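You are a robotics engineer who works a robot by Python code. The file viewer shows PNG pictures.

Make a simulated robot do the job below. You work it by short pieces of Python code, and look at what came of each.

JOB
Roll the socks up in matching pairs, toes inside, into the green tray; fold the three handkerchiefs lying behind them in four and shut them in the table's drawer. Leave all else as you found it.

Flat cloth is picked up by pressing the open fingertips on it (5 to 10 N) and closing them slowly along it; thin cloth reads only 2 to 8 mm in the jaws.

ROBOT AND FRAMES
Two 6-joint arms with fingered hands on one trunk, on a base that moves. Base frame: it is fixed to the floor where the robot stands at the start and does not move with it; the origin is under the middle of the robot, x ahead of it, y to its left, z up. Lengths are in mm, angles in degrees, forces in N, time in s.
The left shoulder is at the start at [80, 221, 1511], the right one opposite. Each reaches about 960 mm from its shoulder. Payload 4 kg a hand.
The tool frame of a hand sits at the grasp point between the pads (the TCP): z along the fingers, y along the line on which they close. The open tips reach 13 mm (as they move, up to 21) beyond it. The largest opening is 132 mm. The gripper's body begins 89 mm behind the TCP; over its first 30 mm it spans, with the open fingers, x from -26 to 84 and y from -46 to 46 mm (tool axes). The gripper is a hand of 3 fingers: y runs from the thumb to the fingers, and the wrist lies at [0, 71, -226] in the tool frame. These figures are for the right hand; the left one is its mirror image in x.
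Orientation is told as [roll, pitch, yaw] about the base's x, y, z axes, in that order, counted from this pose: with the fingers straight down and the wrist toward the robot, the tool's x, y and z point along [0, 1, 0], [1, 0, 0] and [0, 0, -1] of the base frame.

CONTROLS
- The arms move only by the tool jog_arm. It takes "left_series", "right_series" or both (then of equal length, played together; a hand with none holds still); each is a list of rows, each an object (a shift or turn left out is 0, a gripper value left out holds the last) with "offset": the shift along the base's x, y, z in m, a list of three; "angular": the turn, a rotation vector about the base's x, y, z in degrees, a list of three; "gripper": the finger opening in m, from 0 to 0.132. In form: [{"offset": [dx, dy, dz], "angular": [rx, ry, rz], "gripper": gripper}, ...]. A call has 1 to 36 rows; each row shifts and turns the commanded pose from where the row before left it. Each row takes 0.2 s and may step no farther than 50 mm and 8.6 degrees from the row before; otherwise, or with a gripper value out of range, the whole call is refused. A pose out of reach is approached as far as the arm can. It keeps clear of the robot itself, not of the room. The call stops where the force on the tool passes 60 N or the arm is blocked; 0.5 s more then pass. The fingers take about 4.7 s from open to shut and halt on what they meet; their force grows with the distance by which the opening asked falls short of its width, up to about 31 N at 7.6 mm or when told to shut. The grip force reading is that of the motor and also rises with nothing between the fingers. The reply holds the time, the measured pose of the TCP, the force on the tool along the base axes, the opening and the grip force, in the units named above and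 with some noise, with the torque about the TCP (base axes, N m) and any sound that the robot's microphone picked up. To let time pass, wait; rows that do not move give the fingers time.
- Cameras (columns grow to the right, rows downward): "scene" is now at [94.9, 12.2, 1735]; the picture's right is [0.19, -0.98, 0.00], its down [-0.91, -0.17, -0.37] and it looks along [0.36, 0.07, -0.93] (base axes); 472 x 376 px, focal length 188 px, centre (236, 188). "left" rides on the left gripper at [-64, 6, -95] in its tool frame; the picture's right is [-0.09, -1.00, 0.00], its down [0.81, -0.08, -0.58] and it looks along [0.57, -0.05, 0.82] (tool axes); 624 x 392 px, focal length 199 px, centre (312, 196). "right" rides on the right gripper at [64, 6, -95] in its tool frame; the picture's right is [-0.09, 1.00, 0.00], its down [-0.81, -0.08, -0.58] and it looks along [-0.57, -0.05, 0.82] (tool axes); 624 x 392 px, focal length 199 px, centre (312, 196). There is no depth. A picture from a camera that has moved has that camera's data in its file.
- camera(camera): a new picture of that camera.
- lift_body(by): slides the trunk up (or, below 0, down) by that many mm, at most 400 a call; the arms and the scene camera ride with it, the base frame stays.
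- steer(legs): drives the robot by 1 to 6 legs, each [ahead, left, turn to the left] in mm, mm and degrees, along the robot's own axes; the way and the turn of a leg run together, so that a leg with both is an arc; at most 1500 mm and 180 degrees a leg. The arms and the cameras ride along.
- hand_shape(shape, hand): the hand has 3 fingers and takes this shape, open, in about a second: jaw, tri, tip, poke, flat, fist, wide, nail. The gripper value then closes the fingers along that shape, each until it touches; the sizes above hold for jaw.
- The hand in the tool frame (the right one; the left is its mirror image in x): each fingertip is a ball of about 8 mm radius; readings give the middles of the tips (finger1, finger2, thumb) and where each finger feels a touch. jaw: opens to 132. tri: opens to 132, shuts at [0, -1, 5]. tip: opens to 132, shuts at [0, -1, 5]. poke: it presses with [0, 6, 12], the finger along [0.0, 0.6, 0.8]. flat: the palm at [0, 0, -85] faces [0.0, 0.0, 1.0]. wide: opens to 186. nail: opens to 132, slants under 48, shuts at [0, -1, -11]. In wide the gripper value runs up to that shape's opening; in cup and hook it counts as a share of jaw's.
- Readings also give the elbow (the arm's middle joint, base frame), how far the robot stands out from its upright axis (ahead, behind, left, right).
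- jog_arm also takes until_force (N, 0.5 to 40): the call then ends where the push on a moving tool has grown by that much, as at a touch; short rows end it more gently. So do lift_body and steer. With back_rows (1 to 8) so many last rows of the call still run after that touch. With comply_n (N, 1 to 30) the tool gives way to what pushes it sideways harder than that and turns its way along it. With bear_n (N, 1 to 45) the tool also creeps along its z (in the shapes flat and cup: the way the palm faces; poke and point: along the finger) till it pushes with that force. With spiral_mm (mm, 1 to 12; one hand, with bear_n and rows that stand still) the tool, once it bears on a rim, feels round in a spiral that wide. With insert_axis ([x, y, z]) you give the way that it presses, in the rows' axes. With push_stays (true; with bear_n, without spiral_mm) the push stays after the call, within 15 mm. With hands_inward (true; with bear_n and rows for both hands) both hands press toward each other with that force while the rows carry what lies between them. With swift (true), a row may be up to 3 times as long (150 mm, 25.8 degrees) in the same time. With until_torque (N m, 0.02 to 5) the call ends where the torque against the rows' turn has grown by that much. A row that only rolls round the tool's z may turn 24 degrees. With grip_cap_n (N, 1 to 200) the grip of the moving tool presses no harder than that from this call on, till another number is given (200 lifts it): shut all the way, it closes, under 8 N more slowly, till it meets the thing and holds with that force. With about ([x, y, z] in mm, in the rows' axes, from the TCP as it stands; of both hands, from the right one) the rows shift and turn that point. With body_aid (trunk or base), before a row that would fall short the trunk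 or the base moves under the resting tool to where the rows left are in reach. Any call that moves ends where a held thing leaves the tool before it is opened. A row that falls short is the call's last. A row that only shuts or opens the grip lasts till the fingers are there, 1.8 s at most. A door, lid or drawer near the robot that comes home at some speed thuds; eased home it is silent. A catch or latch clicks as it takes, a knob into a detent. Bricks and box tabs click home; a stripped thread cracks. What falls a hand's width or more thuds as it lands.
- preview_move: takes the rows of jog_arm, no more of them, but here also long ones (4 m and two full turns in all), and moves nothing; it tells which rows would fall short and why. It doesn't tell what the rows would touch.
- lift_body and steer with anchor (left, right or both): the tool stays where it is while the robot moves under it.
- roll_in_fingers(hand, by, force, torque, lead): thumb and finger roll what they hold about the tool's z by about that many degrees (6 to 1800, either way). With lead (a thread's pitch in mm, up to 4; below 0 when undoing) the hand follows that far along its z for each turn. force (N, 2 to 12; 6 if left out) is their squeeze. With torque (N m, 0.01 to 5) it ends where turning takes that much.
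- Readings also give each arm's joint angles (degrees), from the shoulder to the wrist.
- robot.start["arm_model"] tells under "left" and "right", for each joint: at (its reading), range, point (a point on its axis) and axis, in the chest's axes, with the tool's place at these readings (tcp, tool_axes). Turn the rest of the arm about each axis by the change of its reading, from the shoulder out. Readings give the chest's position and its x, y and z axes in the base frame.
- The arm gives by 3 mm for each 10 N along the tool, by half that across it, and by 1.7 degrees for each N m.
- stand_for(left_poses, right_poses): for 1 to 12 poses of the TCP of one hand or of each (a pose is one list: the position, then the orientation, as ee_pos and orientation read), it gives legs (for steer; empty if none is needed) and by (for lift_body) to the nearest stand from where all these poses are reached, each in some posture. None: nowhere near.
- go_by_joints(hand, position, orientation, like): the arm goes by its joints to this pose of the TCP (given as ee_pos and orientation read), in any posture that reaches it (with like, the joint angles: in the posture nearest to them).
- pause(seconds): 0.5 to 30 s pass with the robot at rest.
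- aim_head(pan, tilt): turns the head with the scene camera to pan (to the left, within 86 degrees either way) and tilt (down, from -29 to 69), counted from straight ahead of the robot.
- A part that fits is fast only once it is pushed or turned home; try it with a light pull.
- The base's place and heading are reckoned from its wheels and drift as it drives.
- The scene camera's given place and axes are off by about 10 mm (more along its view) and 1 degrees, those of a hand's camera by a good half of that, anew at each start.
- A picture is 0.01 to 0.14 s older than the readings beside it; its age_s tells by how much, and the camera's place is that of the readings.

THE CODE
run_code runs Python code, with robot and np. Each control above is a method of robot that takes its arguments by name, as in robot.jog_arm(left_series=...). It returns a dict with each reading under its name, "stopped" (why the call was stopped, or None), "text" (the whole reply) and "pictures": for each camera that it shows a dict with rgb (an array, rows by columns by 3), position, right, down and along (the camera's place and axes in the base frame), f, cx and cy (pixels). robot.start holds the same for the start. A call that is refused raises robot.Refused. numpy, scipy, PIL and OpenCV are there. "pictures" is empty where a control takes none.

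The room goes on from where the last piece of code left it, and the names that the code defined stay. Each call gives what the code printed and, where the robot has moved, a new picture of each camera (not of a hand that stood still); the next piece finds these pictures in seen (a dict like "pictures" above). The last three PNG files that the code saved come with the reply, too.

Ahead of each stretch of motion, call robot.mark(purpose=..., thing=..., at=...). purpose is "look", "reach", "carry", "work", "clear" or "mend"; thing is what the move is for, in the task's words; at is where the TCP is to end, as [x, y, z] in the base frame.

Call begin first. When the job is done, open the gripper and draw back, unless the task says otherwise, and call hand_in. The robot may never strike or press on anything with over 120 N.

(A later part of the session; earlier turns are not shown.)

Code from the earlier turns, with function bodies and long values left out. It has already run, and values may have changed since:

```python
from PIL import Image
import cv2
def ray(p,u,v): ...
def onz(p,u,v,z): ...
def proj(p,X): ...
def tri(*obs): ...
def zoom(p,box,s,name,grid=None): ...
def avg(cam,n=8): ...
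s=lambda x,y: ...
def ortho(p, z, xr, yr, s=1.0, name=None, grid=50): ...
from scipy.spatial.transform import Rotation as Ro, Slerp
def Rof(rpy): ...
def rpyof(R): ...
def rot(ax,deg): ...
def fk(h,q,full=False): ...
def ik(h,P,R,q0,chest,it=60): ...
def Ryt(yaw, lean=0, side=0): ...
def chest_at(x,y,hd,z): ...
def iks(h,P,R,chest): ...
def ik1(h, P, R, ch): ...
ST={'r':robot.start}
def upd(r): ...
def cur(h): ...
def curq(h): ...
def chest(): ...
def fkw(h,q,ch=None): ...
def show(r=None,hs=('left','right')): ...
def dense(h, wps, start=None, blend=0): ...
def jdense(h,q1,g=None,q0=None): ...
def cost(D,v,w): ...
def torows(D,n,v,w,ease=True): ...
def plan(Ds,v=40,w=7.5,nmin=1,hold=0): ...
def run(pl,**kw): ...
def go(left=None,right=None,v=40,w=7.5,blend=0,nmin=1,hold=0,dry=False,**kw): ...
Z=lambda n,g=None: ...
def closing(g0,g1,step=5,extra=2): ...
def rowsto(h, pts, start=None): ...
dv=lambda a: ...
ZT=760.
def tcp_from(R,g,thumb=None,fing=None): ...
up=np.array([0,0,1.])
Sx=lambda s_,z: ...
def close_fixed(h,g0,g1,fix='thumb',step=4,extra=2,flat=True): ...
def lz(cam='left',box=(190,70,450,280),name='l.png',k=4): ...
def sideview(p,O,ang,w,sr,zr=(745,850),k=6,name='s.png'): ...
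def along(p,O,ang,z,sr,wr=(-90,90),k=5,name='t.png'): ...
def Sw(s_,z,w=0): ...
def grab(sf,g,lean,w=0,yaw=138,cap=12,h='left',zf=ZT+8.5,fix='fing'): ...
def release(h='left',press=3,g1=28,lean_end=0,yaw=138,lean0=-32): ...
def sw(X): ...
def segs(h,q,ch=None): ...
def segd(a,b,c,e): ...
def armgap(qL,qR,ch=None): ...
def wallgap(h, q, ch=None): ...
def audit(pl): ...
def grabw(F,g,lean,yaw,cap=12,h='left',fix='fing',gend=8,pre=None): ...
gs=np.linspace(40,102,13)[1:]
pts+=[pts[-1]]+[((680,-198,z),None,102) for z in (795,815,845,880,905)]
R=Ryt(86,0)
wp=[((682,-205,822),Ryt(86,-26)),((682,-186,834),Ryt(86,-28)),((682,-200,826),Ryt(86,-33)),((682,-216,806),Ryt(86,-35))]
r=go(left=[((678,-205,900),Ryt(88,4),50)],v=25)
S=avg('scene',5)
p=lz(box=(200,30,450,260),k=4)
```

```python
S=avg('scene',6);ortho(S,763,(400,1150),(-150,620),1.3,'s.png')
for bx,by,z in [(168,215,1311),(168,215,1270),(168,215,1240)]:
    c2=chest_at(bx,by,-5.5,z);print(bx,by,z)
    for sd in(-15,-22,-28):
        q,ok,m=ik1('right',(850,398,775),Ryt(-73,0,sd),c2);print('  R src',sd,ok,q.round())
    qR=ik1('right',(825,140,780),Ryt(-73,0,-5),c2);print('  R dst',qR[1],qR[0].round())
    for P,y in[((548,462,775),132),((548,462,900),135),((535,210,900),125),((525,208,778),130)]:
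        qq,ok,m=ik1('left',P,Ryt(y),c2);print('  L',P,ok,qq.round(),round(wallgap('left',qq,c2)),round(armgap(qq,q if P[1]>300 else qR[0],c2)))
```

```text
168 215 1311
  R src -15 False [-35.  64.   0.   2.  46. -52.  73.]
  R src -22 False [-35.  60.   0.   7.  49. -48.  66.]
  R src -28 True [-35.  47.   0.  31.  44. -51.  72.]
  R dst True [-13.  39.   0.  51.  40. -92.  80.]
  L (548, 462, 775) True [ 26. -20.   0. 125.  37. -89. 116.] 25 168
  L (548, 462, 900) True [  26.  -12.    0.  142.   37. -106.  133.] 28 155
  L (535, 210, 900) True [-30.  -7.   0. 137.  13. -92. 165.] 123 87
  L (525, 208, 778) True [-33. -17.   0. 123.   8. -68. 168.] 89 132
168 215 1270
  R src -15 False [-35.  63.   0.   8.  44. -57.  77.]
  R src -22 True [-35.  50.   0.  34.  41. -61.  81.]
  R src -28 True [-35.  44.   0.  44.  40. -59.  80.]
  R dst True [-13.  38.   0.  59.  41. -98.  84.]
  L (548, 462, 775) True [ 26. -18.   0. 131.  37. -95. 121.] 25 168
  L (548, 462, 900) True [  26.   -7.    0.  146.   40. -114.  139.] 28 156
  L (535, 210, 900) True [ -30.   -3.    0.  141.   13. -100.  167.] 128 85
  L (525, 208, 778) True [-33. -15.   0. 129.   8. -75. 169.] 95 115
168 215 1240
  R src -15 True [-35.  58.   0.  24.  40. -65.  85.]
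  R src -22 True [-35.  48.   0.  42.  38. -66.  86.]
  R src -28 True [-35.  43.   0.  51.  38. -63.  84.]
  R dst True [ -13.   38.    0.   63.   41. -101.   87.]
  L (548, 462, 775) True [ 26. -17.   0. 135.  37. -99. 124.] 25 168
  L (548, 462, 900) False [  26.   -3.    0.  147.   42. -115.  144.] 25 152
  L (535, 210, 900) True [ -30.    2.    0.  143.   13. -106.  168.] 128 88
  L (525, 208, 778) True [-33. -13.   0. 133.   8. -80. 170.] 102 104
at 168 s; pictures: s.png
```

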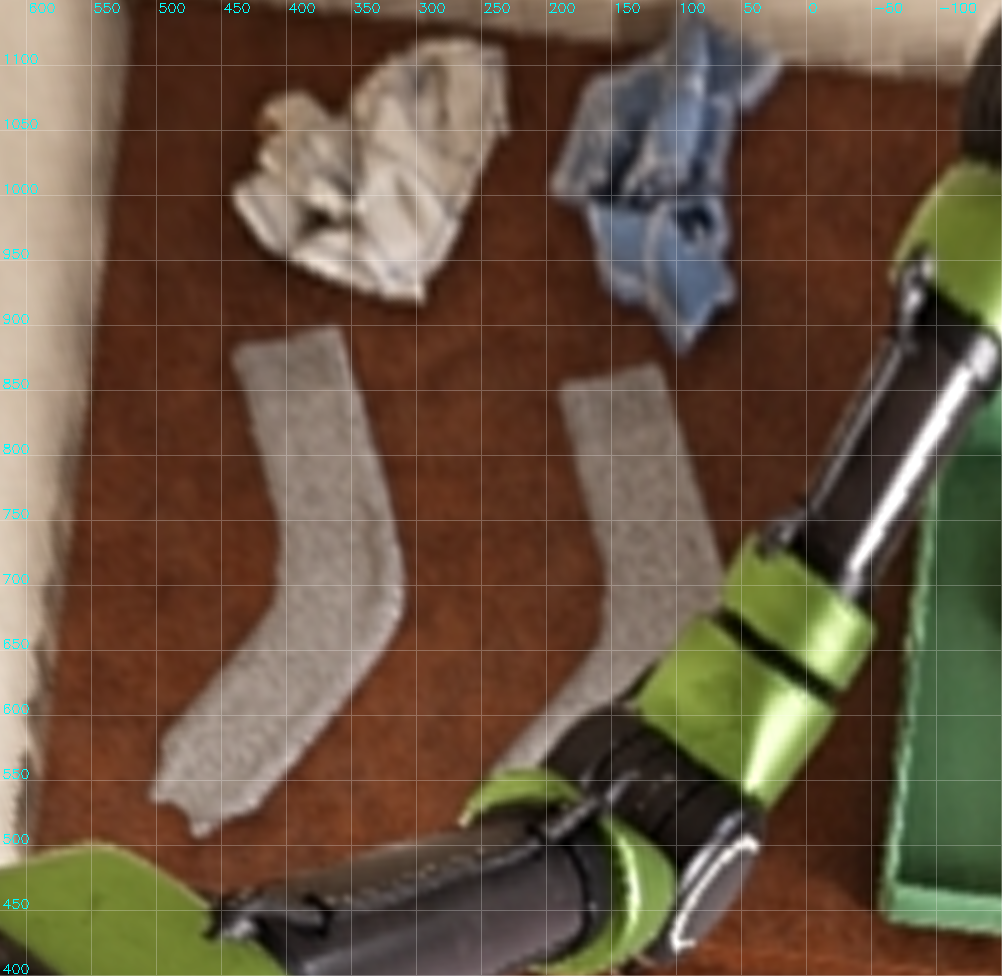

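```python
G2=np.array([(843,187),(868,108),(700,50),(665,49),(630,62),(503,170),(481,216),(510,251),(556,241),(650,155),(690,148),(720,152)],float)+[0,3]
G1=G2+[24,253]
def T2(P,c0,c1,a): return (np.asarray(P,float)-c0)@rot([0,0,1],a)[:2,:2].T+c1
c0=np.array([688,378.]);c1=np.array([634,288.]);ang=-12
G1n=T2(G1,c0,c1,ang);print(G1n.round())
im=ortho(S,763,(400,1150),(-150,620),1.3)
for G,c in((G2,(0,255,0)),(G1,(0,255,255)),(G1n,(255,0,255))):
    cv2.polylines(im,[np.int32(np.c_[(620-G[:,1])*1.3,(1150-G[:,0])*1.3])],True,c,1)
Image.fromarray(im).save('s.png')
src=np.array([812,135.]);dst=T2(src+[24,253],c0,c1,ang);print(dst)
for sd in(-10,-15,-20): print(sd,ik1('right',(*src,775),Ryt(-73,0,sd),chest())[:2])
for sd in(-25,-30,-35): print(sd,ik1('right',(*dst,780),Ryt(-85,0,sd),chest())[:2])
print(ik1('left',(*c0,775),Ryt(167),chest()),ik1('left',(*c1,775),Ryt(155),chest()))
```

```text
[[823. 314.]
 [831. 232.]
 [654. 210.]
 [620. 216.]
 [588. 236.]
 [486. 368.]
 [475. 418.]
 [510. 446.]
 [553. 427.]
 [627. 323.]
 [665. 308.]
 [695. 306.]]
[780.84496182 267.01054577]
-10 (array([-31.32772153,  63.78518102,   0.        ,   2.        ,
        44.84186792, -58.02769247,  73.68020151]), np.False_)
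-15 (array([-31.57811555,  58.03079288,   0.        ,  12.12143559,
        45.2839214 , -57.85754158,  72.75135775]), np.True_)
-20 (array([-31.84315483,  46.37809713,   0.        ,  34.2853432 ,
        42.11773224, -61.6226687 ,  77.61542152]), np.True_)
-25 (array([-45.86625712,  50.93368244,   0.        ,  25.80113906,
        31.19643411, -38.33412174,  98.52021408]), np.False_)
-30 (array([-46.78551021,  56.42954255,   0.        ,  12.11977734,
        38.38241096, -27.84451858,  87.32308541]), np.True_)
-35 (array([-47.68521793,  47.91085234,   0.        ,  27.3701728 ,
        30.25256375, -29.10978292,  93.64845522]), np.True_)
(array([ 31.80278483,   7.43834596,   0.        ,  98.19100734,
        25.13699762, -74.17643678, 140.66978365]), np.True_, np.float64(31.3302163537725)) (array([ 24.22027051,  -3.76232736,   0.        , 111.05404474,
        27.1675951 , -77.51688132, 137.49060031]), np.True_, np.float64(34.50939969279747))
at 168 s; pictures: s.png
```

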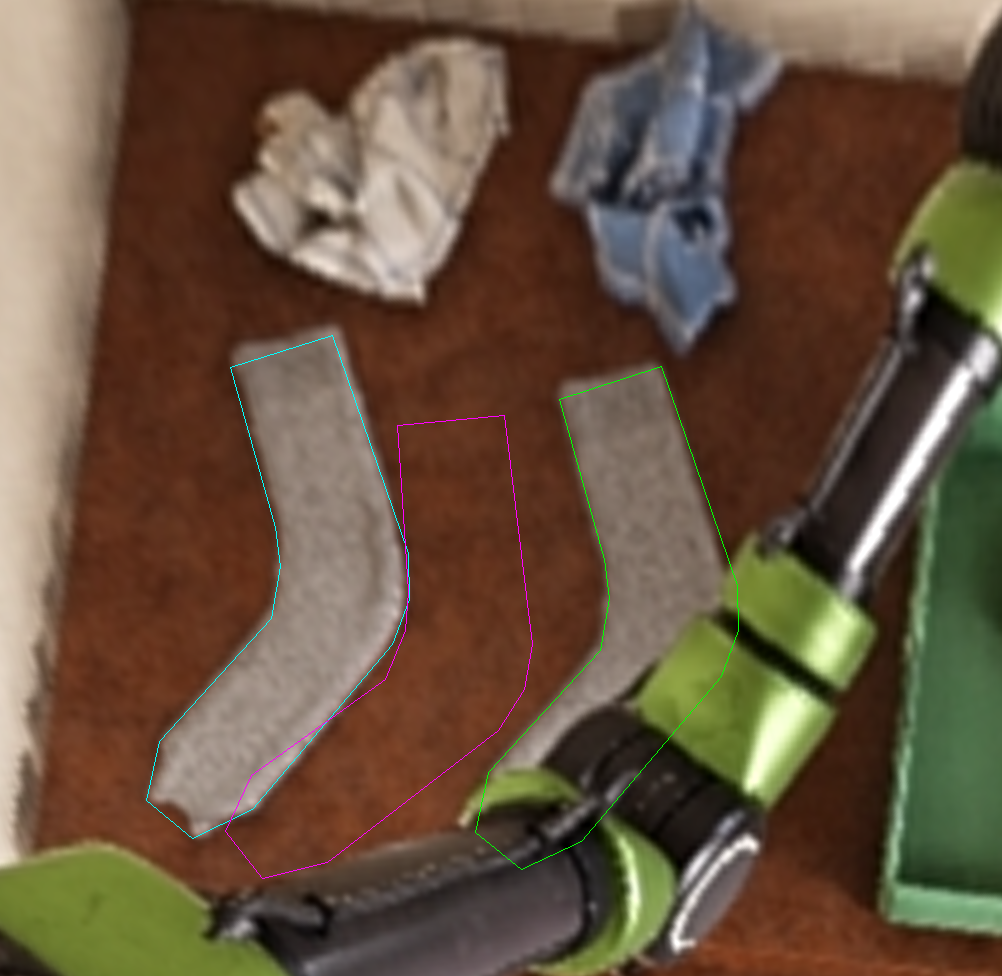

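```python
c1=np.array([634,267.])
robot.mark(purpose='reach',thing='grey sock',at=[688,378,776])
DL=dense('left',[((690,-120,925),Ryt(100),132),((695,250,900),Ryt(152),132),((688,378,850),Ryt(167),132),((688,378,815),Ryt(167),132)],blend=60)
DR=dense('right',[((830,-200,960),Ryt(-100,0,-20),44),((805,90,900),Ryt(-73,0,-20),44)],blend=80)
pl=plan({'left':DL,'right':DR},v=36);audit(pl)
t=robot.preview_move(**pl)['text'];print(t[:300])
if 'every row' in t: show(run(pl))
p=avg('left',3);pr_=avg('right',3);ortho(p,765,(480,900),(200,540),2.5,'l.png',grid=20);ortho(pr_,765,(480,900),(20,450),2.5,'r.png',grid=20);
```

```text
rows 19 min arm gap 167 (row 0), wall gap 105, min z L 815 R 900
every row is in reach
left fingertips at the last pose, as now bent (base frame): [[659.0, 397.0, 810.0], [654.0, 373.0, 810.0], [722.0, 370.0, 811.0]]
right fingertips at the last pose, as now bent (base frame): [[829.0, 58.0, 900.0], [807.0, 52.0, 892.0], [795.0, 128.0, 897.0]]
t 173.1 stopped None
  left [688.1, 377.9, 815.0] [0.0, -0.1, 167.0] F [0.4, 0.0, 0.2] gap 132.0 gf 0.0 q [32, 8, 0, 104, 24, -80, 144]
  right [805.0, 90.4, 900.1] [20.0, -0.2, -73.0] F [-0.7, 0.3, 0.2] gap 43.8 gf 0.1 q [-28, 39, 0, 70, 38, -85, 93]
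at 173 s; pictures: scene, right, left, l.png, r.png
```

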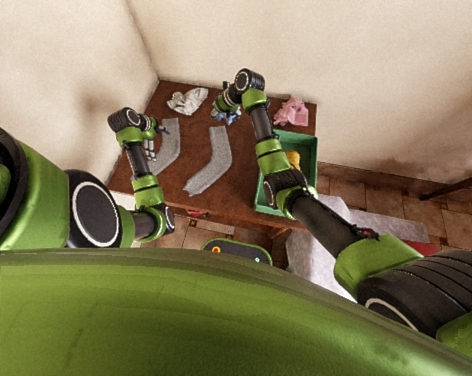

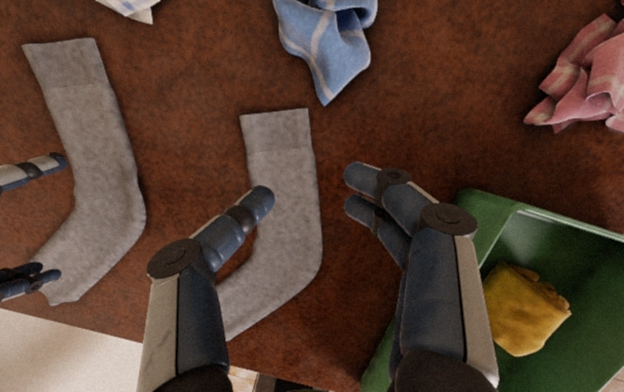

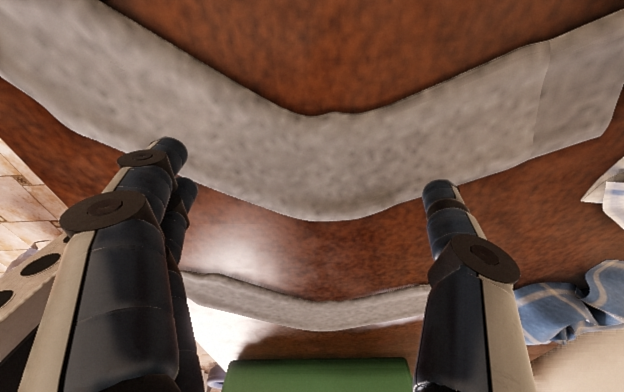

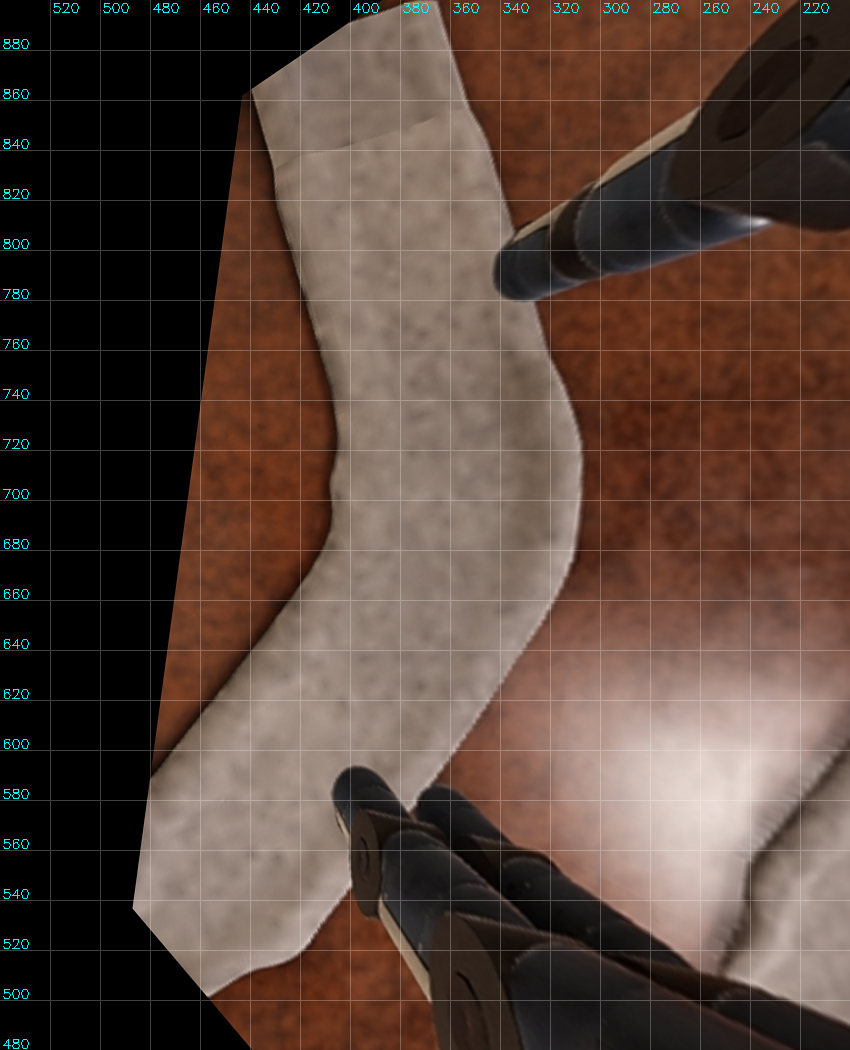

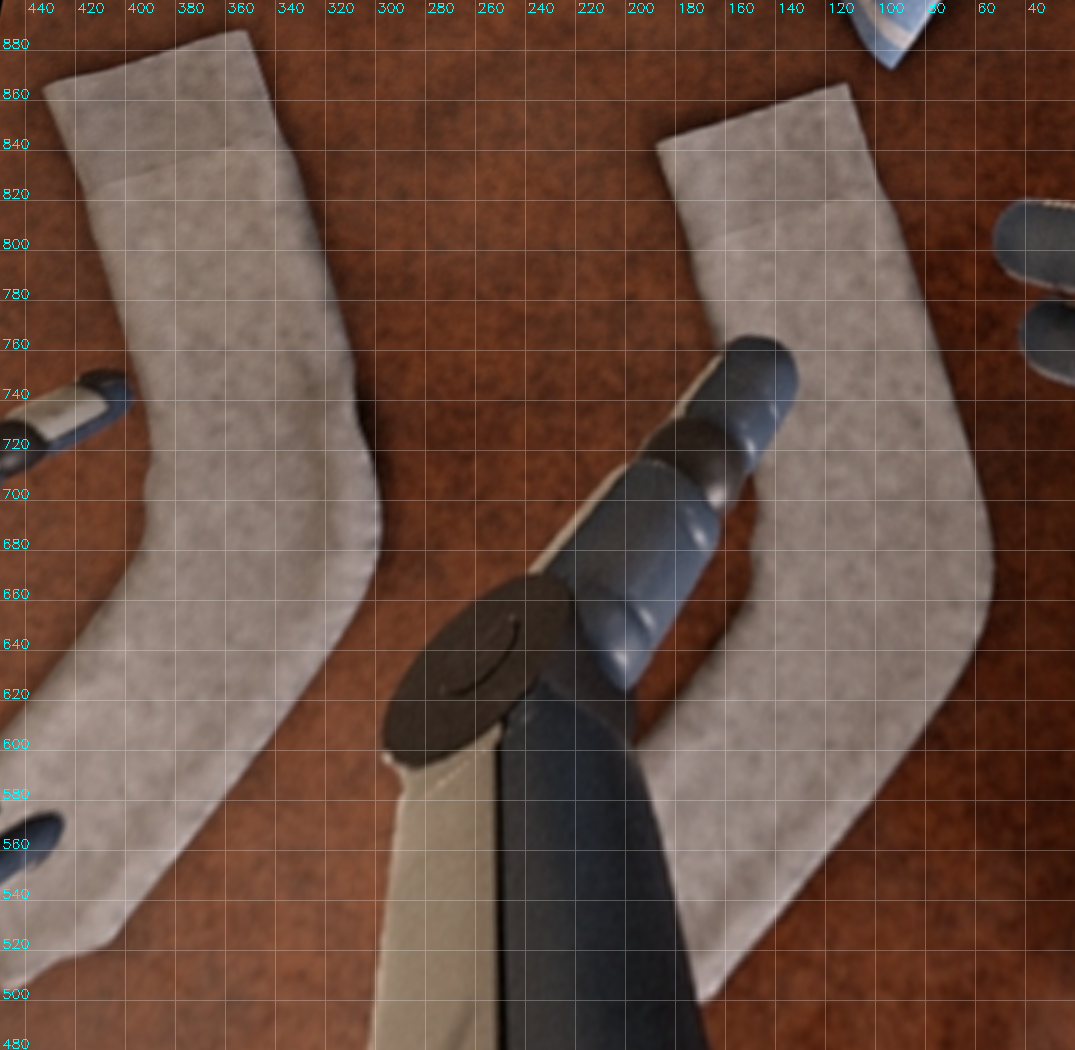

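```python
LOG=[];STAND=[2]
_avg=avg
def avg(cam,n=4):
    p=_avg(cam,n);p['cam']=cam;p['stand']=STAND[0];p['t']=ST['r']['time']
    if cam!='scene': p['tool']=cur(cam)
    else: p['chest']=chest()
    LOG.append(p);return p
for c_ in('left','right','scene'): avg(c_,4)
r=go(left=[((688,378,779),Ryt(167))],v=14)
r=upd(robot.jog_arm(left_series=Z(4),bear_n=3.5));show(r,['left'])
robot.mark(purpose='work',thing='grey sock (slide nearer)',at=[634,267,776])
z=cur('left')[0][2]
r=go(left=[((*c1,z),Ryt(155))],v=14,bear_n=3);show(r,['left'])
for c_ in('left','right','scene'): avg(c_,4)
ortho(LOG[-3],765,(430,900),(100,500),2.2,'l.png',grid=20);ortho(LOG[-2],765,(430,900),(20,450),2.2,'r.png',grid=20);
```

```text
t 175.4 stopped None
  left [688.5, 377.5, 775.2] [0.0, -0.1, 167.0] F [0.2, 0.1, 1.3] gap 132.0 gf 0.1 q [31, 7, 0, 99, 25, -74, 141]
t 178.0 stopped None
  left [633.9, 267.4, 774.4] [-0.1, -0.2, 155.0] F [0.5, 0.8, 2.8] gap 131.8 gf 0.0 q [21, -5, 0, 112, 25, -76, 141]
at 178 s; pictures: scene, left, l.png, r.png
```

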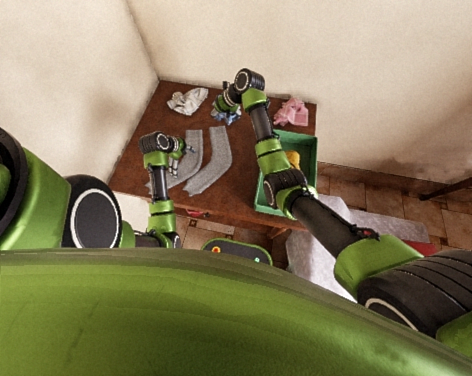

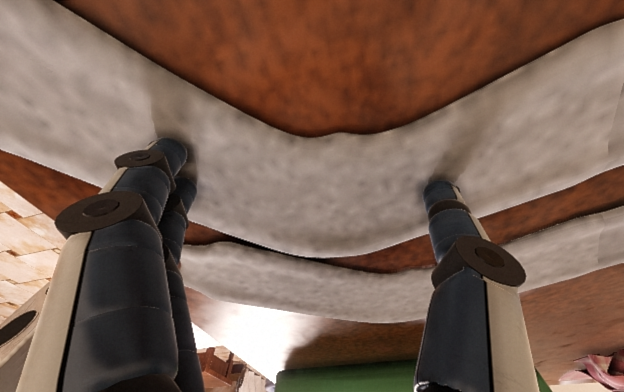

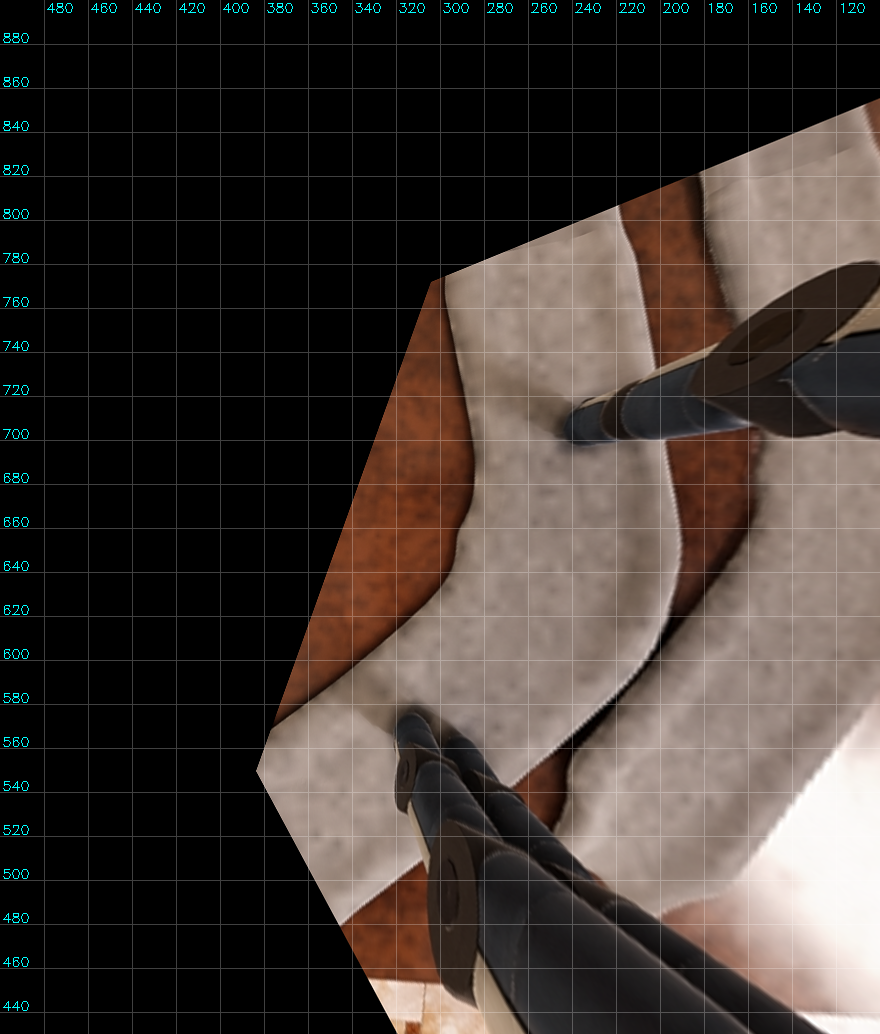

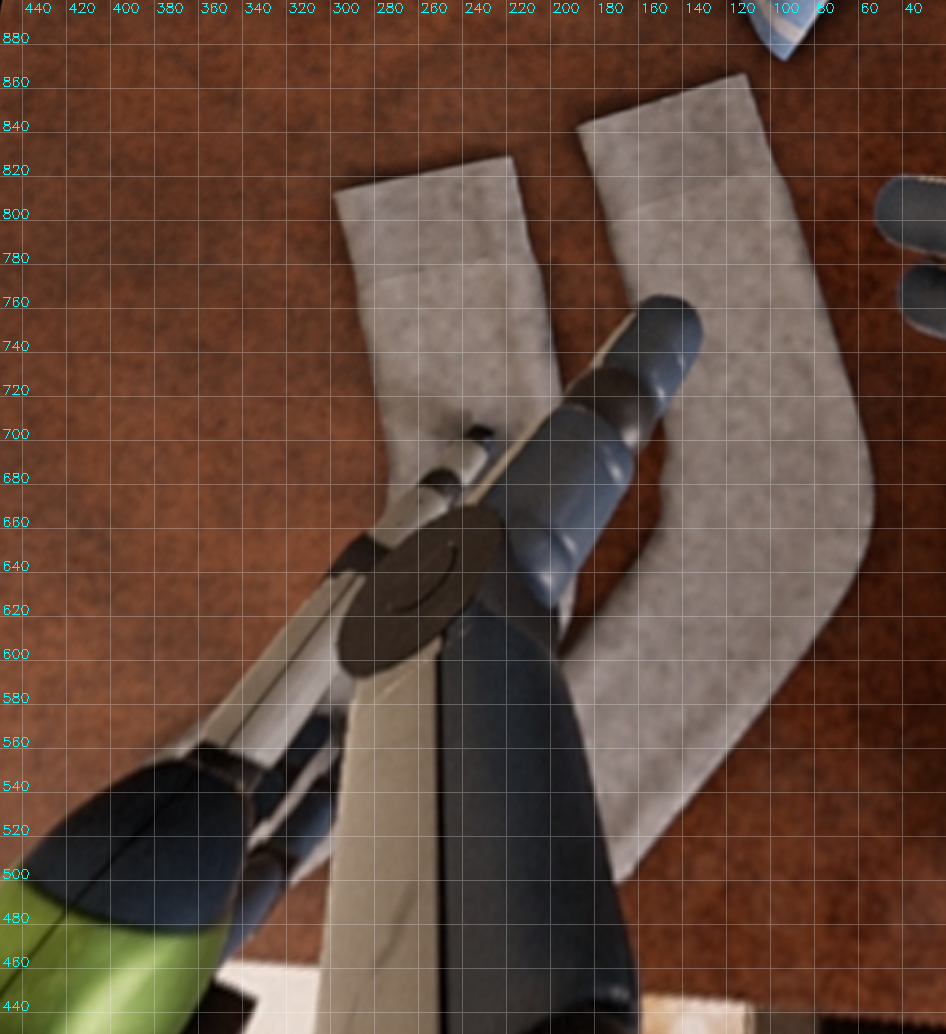

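```python
robot.mark(purpose='reach',thing='other grey sock',at=[506,226,775])
DL=dense('left',[((632,267,805),Ryt(154),100),((560,262,850),Ryt(146),30),((508,232,845),Ryt(139),30)],blend=30)
DR=dense('right',[((818,136,830),Ryt(-73,0,-21),36)])
pl=plan({'left':DL,'right':DR},v=20,nmin=16);audit(pl);show(run(pl))
for c_ in('left','right','scene'): avg(c_,4)
ortho(LOG[-3],765,(430,700),(120,440),3,'l.png',grid=20);ortho(LOG[-2],765,(600,900),(40,340),3,'r.png',grid=20);ortho(LOG[-1],765,(430,900),(20,480),2,'s.png',grid=20);
```

```text
rows 16 min arm gap 146 (row 3), wall gap 223, min z L 780 R 830
t 179.5 stopped stopped in row 4 (left hand): the held thing left the tool; the commanded pose is now the measured one
  left [621.1, 265.8, 806.1] [-0.1, 0.2, 153.2] F [0.4, 0.0, -0.6] gap 72.8 gf 0.1 q [21, -6, 0, 119, 26, -82, 141]
  right [807.8, 100.0, 885.3] [20.0, -0.2, -73.0] F [-0.1, 0.0, 0.0] gap 35.6 gf 0.0 q [-29, 39, 0, 66, 38, -82, 92]
at 180 s; pictures: scene, right, left, l.png, r.png, s.png
```

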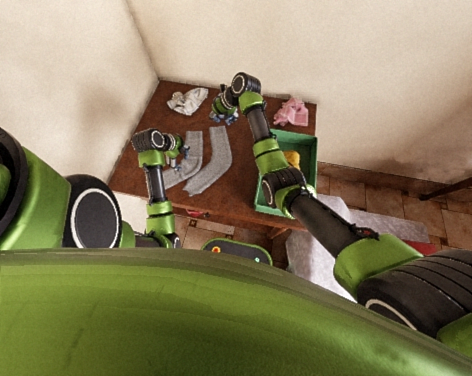

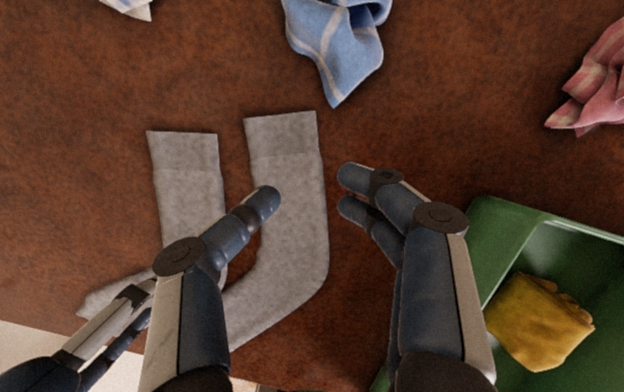

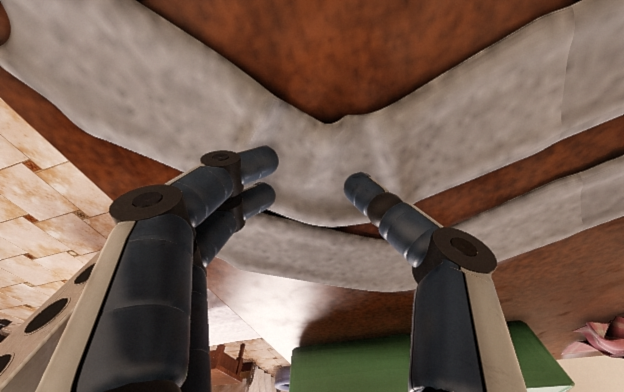

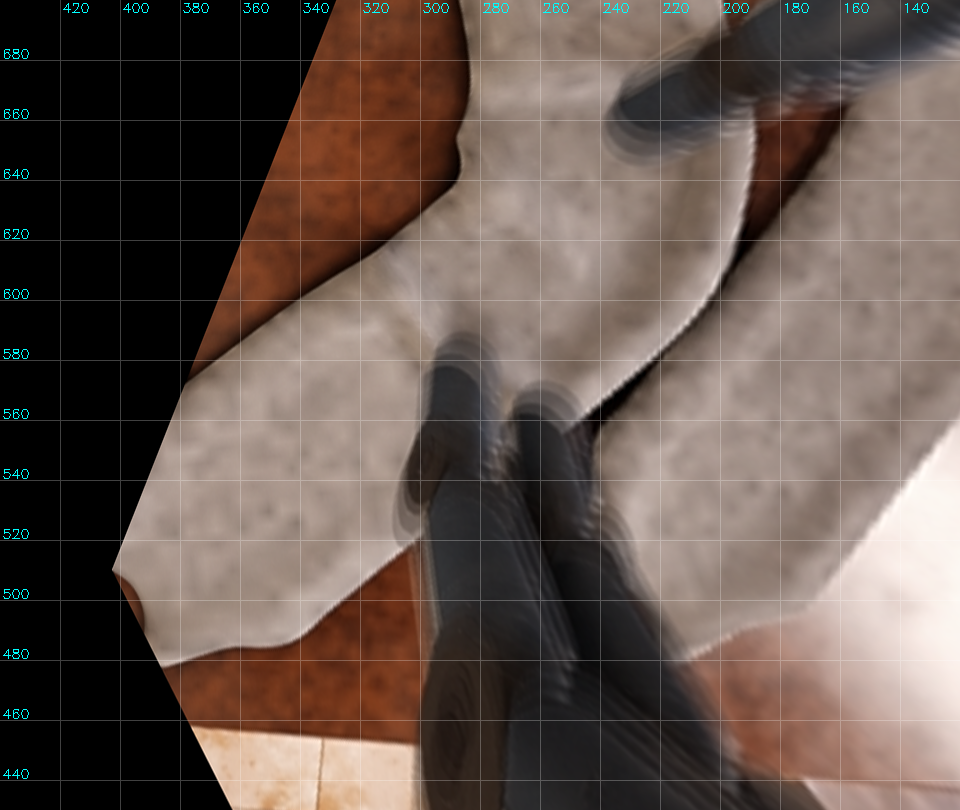

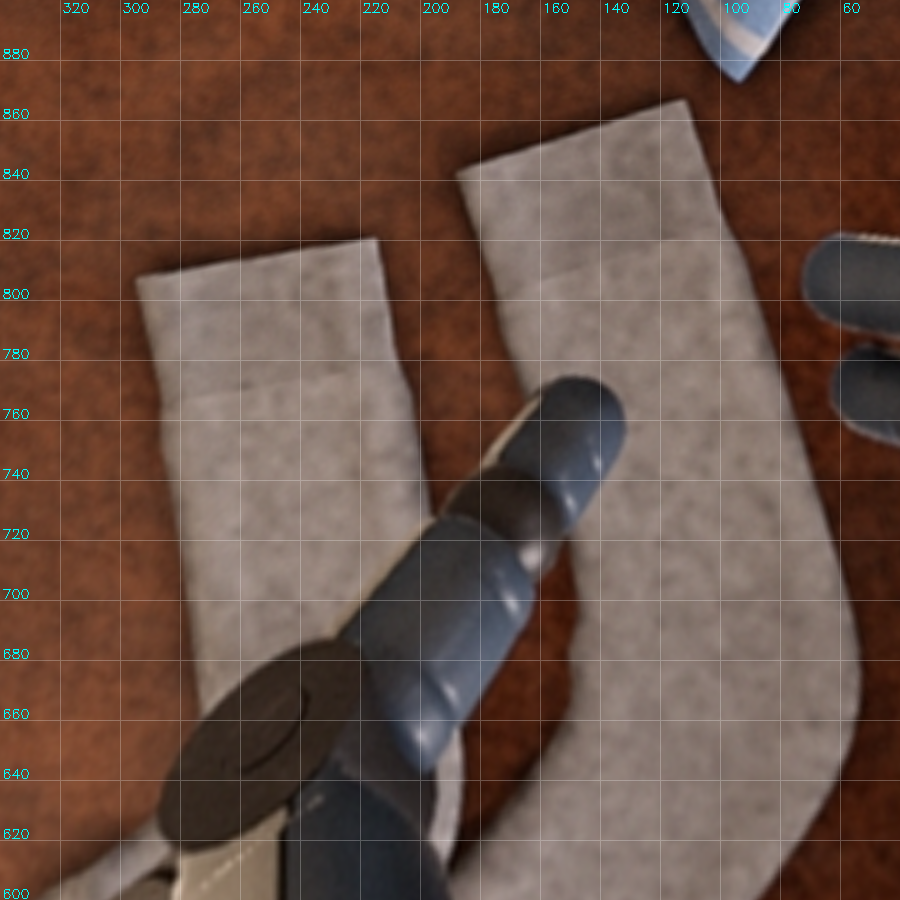

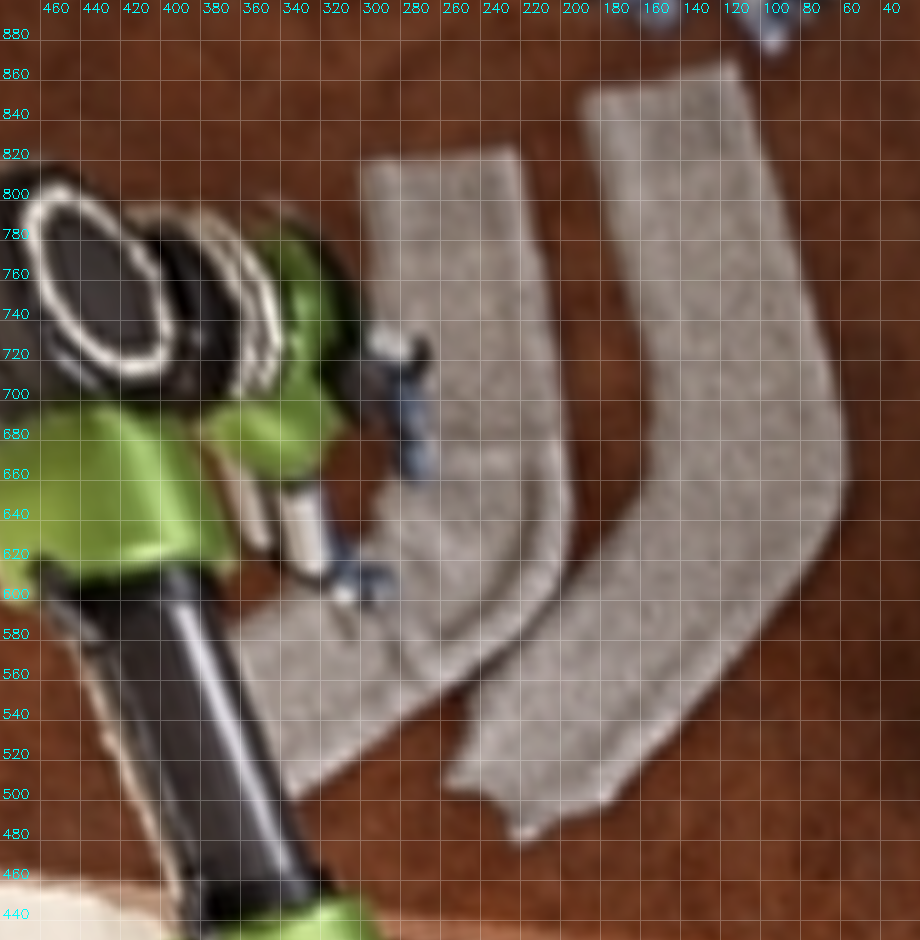

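```python
LOG[-3]['bad']=True
DL=dense('left',[((560,262,840),Ryt(146),30),((508,232,845),Ryt(139),30)],blend=30)
DR=dense('right',[((818,136,830),Ryt(-73,0,-21),36)])
pl=plan({'left':DL,'right':DR},v=25);show(run(pl))
for c_ in('left','right','scene'): avg(c_,4)
ortho(LOG[-3],765,(430,700),(120,440),3,'l.png',grid=20);ortho(LOG[-1],765,(430,900),(20,480),2,'s.png',grid=20);
```

```text
t 182.0 stopped None
  left [508.2, 232.4, 845.8] [0.0, 0.1, 139.1] F [0.5, 0.0, -0.1] gap 28.8 gf 0.0 q [24, -20, 0, 138, 34, -94, 130]
  right [817.6, 135.9, 830.2] [20.9, -0.1, -73.1] F [-0.6, 0.2, 0.3] gap 35.6 gf 0.0 q [-32, 43, 0, 49, 39, -70, 85]
at 182 s; pictures: scene, right, left, l.png, s.png
```

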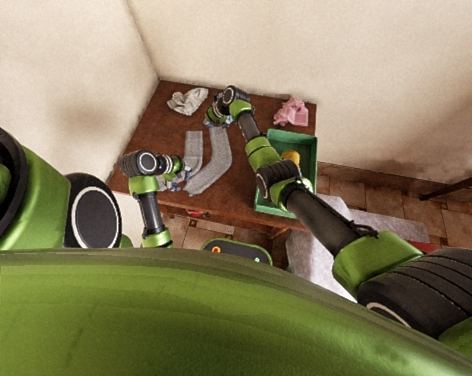

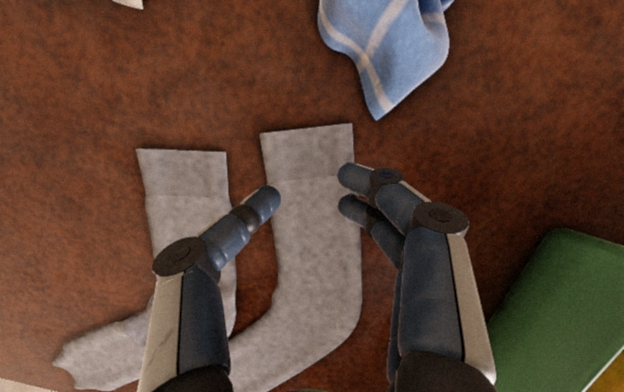

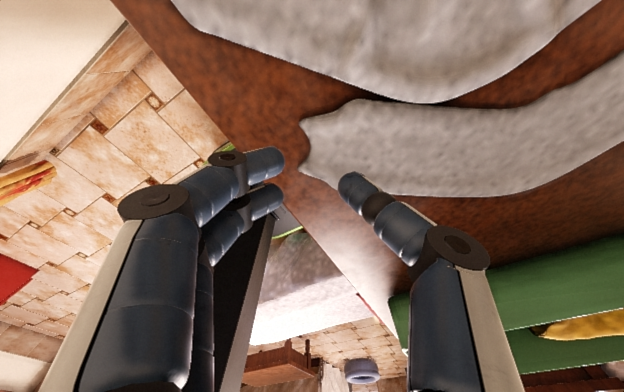

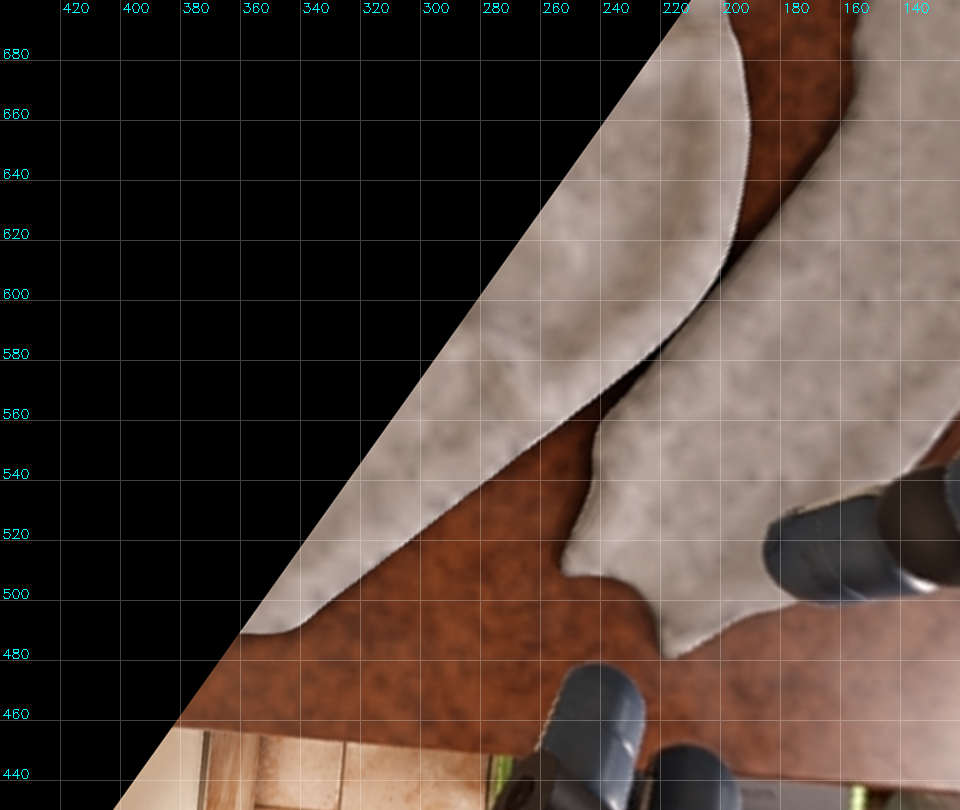

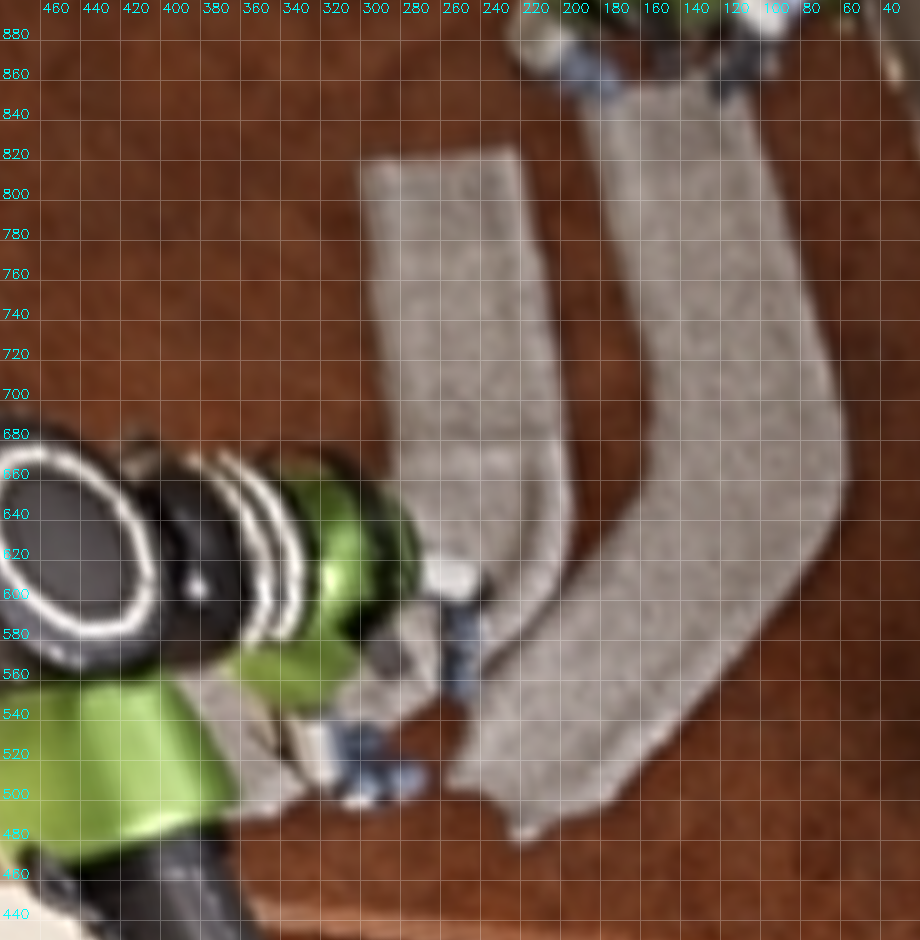

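```python
O=np.array([503,228,0.]);d=dv(-41)
R=Ryt(139);P=tcp_from(R,29,thumb=Sw(31,ZT+13))
r=go(left=[(P+up*20,R),(P,R)],right=[((820,140,800),Ryt(-73,-3,-22)),((820,140,781),Ryt(-73,-3,-22))],v=16,blend=10);show(r)
r=upd(robot.jog_arm(left_series=Z(5),right_series=Z(5),bear_n=6));show(r)
Ls=close_fixed('left',29,0,'thumb',extra=3);Rs=closing(36,0,36/8+.01,3);n=max(len(Ls),len(Rs));Ls+=Z(n-len(Ls),0);Rs+=Z(n-len(Rs),0)
r=upd(robot.jog_arm(left_series=Ls,right_series=Rs,bear_n=5,grip_cap_n=18));show(r)
```

```text
t 183.7 stopped None
  left [508.4, 222.9, 789.6] [0.1, 0.1, 139.1] F [0.0, 0.0, 0.1] gap 28.8 gf 0.1 q [21, -23, 0, 130, 33, -84, 126]
  right [820.2, 140.2, 785.3] [22.1, -2.6, -73.8] F [-1.0, 0.2, 0.7] gap 35.6 gf 0.1 q [-33, 46, 0, 38, 38, -61, 80]
t 185.3 stopped None
  left [508.2, 222.7, 779.5] [0.1, 0.1, 139.1] F [0.0, -0.1, 0.5] gap 28.8 gf 0.1 q [21, -24, 0, 129, 33, -82, 125]
  right [823.1, 140.3, 779.2] [22.1, -2.6, -73.8] F [-0.9, 0.5, 0.4] gap 35.6 gf 0.1 q [-33, 47, 0, 34, 39, -59, 78]
t 187.8 stopped stopped in row 10 (left hand): the held thing left the tool; the commanded pose is now the measured one
  left [519.2, 213.4, 775.7] [0.0, 0.1, 139.1] F [-0.1, -0.2, 2.3] gap 0.0 gf 2.5 q [18, -22, 0, 127, 32, -80, 128]
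  right [825.0, 140.7, 779.2] [22.1, -2.6, -73.8] F [-0.7, 0.2, 3.5] gap 0.0 gf 14.2 q [-33, 48, 0, 32, 40, -58, 78]
at 188 s; pictures: scene, right, left
```

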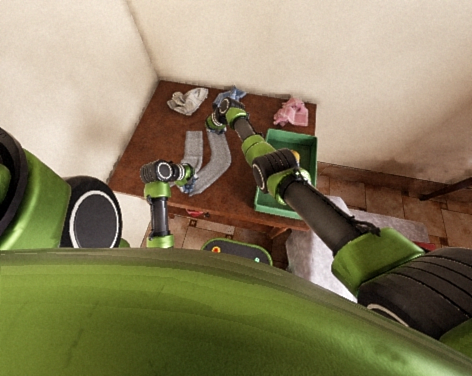

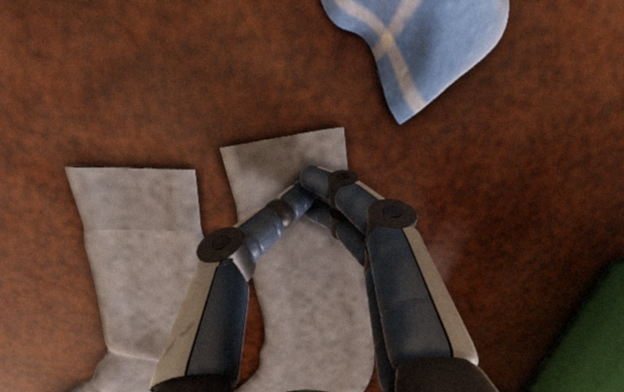

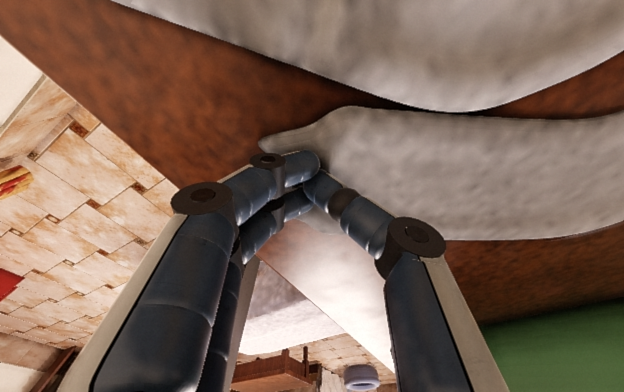

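```python
print(P,up,ZT,Sw(31,ZT+13));print(r['text'][:1500])
D=dense('left',[(P+up*20,R),(P,R)],start=(np.array([508.2,232.4,845.8]),R),blend=10);rows,poses=torows(D,6,16,7.5);print(poses[-1][0],[np.round(np.array(x['offset'])*1000,1) for x in rows])
```

```text
[508.66032185 223.07955728 777.3       ] [0. 0. 1.] 760.0 [526.39599699 207.6621701  773.        ]
time: 187.8
left_ee_pos: [519.2, 213.4, 775.7]
left_orientation: [0.0, 0.1, 139.1]
left_wrist_force: [-0.1, -0.2, 2.3]
left_mean force: [0.36, 0.27, 0.21]
left_moment: [0.0, 0.02, 0.0]
left_finger_gap: 0.0
left_grip_force: 2.5
left_shape: jaw
left_fingertips: [[-11.5, 5.7, 4.9], [12.3, 4.9, 5.0], [0.3, -3.9, 3.7]]
left_joint angles: [18.5, -22.3, 0.0, 127.3, 31.9, -80.2, 127.6]
left_elbow: [132.0, 183.0, 950.0]
right_ee_pos: [825.0, 140.7, 779.2]
right_orientation: [22.1, -2.6, -73.8]
right_wrist_force: [-0.7, 0.2, 3.5]
right_mean force: [-1.82, -0.49, 5.72]
right_moment: [-0.14, 0.04, -0.05]
right_finger_gap: 0.0
right_grip_force: 14.2
right_shape: jaw
right_fingertips: [[12.1, 3.4, 6.0], [-11.9, 2.4, 5.5], [-0.8, -4.5, 4.6]]
right_joint angles: [-32.7, 48.2, 0.0, 31.7, 39.6, -58.4, 77.6]
right_elbow: [466.0, -93.0, 1090.0]
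left joints allow a turn about the tool's z of: [50.0, -30.0]
right joints allow a turn about the tool's z of: [60.0, -10.0]
trunk travel left (down, up): [-564.0, 276.0]
robot x, y, heading: [136.0, 0.8, -5.7]
stands out: [710.0, 290.0, 360.0, 320.0]
chest position: [138.3, -4.4, 1311.5]
chest axes: [[0.9954, -0.0956, -0.0015], [0.0956, 0.9954, -0.0007], [0.0016, 0.0006, 1.0]]
head pan, tilt: [10.7, 68.2]
stopped in row 10 (left hand): the held thing left the tool; the commanded pose is now the measured one
[508.66032185 223.07955728 777.3       ] [array([ 0.1, -1.3, -6.8]), array([  0.1,  -2.6, -13.6]), array([  0.1,  -2.6, -13.6]), array([  0.1,  -2.2, -13.7]), array([  0. ,  -0.6, -13.8]), array([ 0. ,  0. , -6.9])]
at 188 s; pictures: none, as the robot has not moved
```

```python
_upd=upd
def upd(r):
    ST['r']={**ST['r'],**r}
    for ln in r.get('text','').split('\n'):
        k=ln.split(':')[0]
        if k not in r or 'stopped' in ln or 'sound' in ln: print('  >>',ln)
    return r
P0=np.array([508.7,223.1,773.])
D=dense('left',[(cur('left')[0]+up*12,R),(P0+up*14,R),(P0,R)]);rows,_=torows(D,8,16,7.5)
print(robot.preview_move(left_series=rows)['text'])
```

```text
left hand would fall short: row 6, 7 (row 6: the arm would meet the robot's body; short by 4.0 mm and 0.0 degrees; the last pose is in reach with the trunk moved by -50.0 mm; with body_aid the robot looks for a place from which the rows are in reach)
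left fingertips at the last pose, as now bent (base frame): [[513.0, 236.0, 766.0], [497.0, 218.0, 766.0], [512.0, 221.0, 767.0]]
at 188 s; pictures: scene
```

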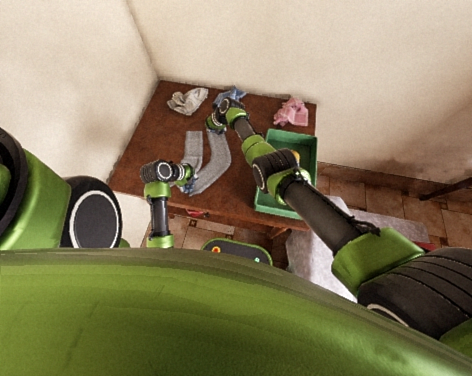

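```python
def prev(h,wps,start=None):
    pp,pr=start or cur(h);rows=[]
    for P,R in wps:
        P=np.array(P,float);rows.append({'offset':((P-pp)/1000).tolist(),'angular':Ro.from_matrix(R@pr.T).as_rotvec(degrees=True).tolist()});pp,pr=P,R
    t=robot.preview_move(**{h+'_series':rows})['text'];return t.split('\n')[0][:260]
for dz in (0,40,60):
    print('dz',dz)
    for nm,P,Rr in [('src',(508.7,223,772),Ryt(139)),('src128',(510,222,772),Ryt(128)),('lift',(515,260,895),Ryt(132)),('dst',(508,388,772),Ryt(127)),('s2',(520,372,775),Ryt(127,15))]:
        print('  ',nm,prev('left',[(np.array(P)+up*dz,Rr)]))
```

```text
dz 0
   src left hand would fall short: row 1 (row 1: the arm would meet the robot's body; short by 6.0 mm and 0.0 degrees; the last pose is in reach with the trunk moved by -50.0 mm; with body_aid the robot looks for a place from which the rows are in reach)
   src128 every row is in reach
   lift every row is in reach
   dst every row is in reach
   s2 every row is in reach
dz 40
   src every row is in reach
   src128 every row is in reach
   lift every row is in reach
   dst every row is in reach
   s2 every row is in reach
dz 60
   src every row is in reach
   src128 every row is in reach
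   lift left hand would fall short: row 1 (row 1: joint 3, 5 at its end (1 is at the shoulder); short by 17.0 mm and 1.0 degrees; the last pose is in reach with the trunk moved by 50.0 mm; with body_aid the robot looks for a place from which the rows are in reach)
   dst left hand would fall short: row 1 (row 1: joint 5 at its end (1 is at the shoulder); short by 4.0 mm and 0.0 degrees; the last pose is in reach with the trunk moved by 50.0 mm; with body_aid the robot looks for a place from which the rows are in reach)
   s2 every row is in reach
at 188 s; pictures: scene
```

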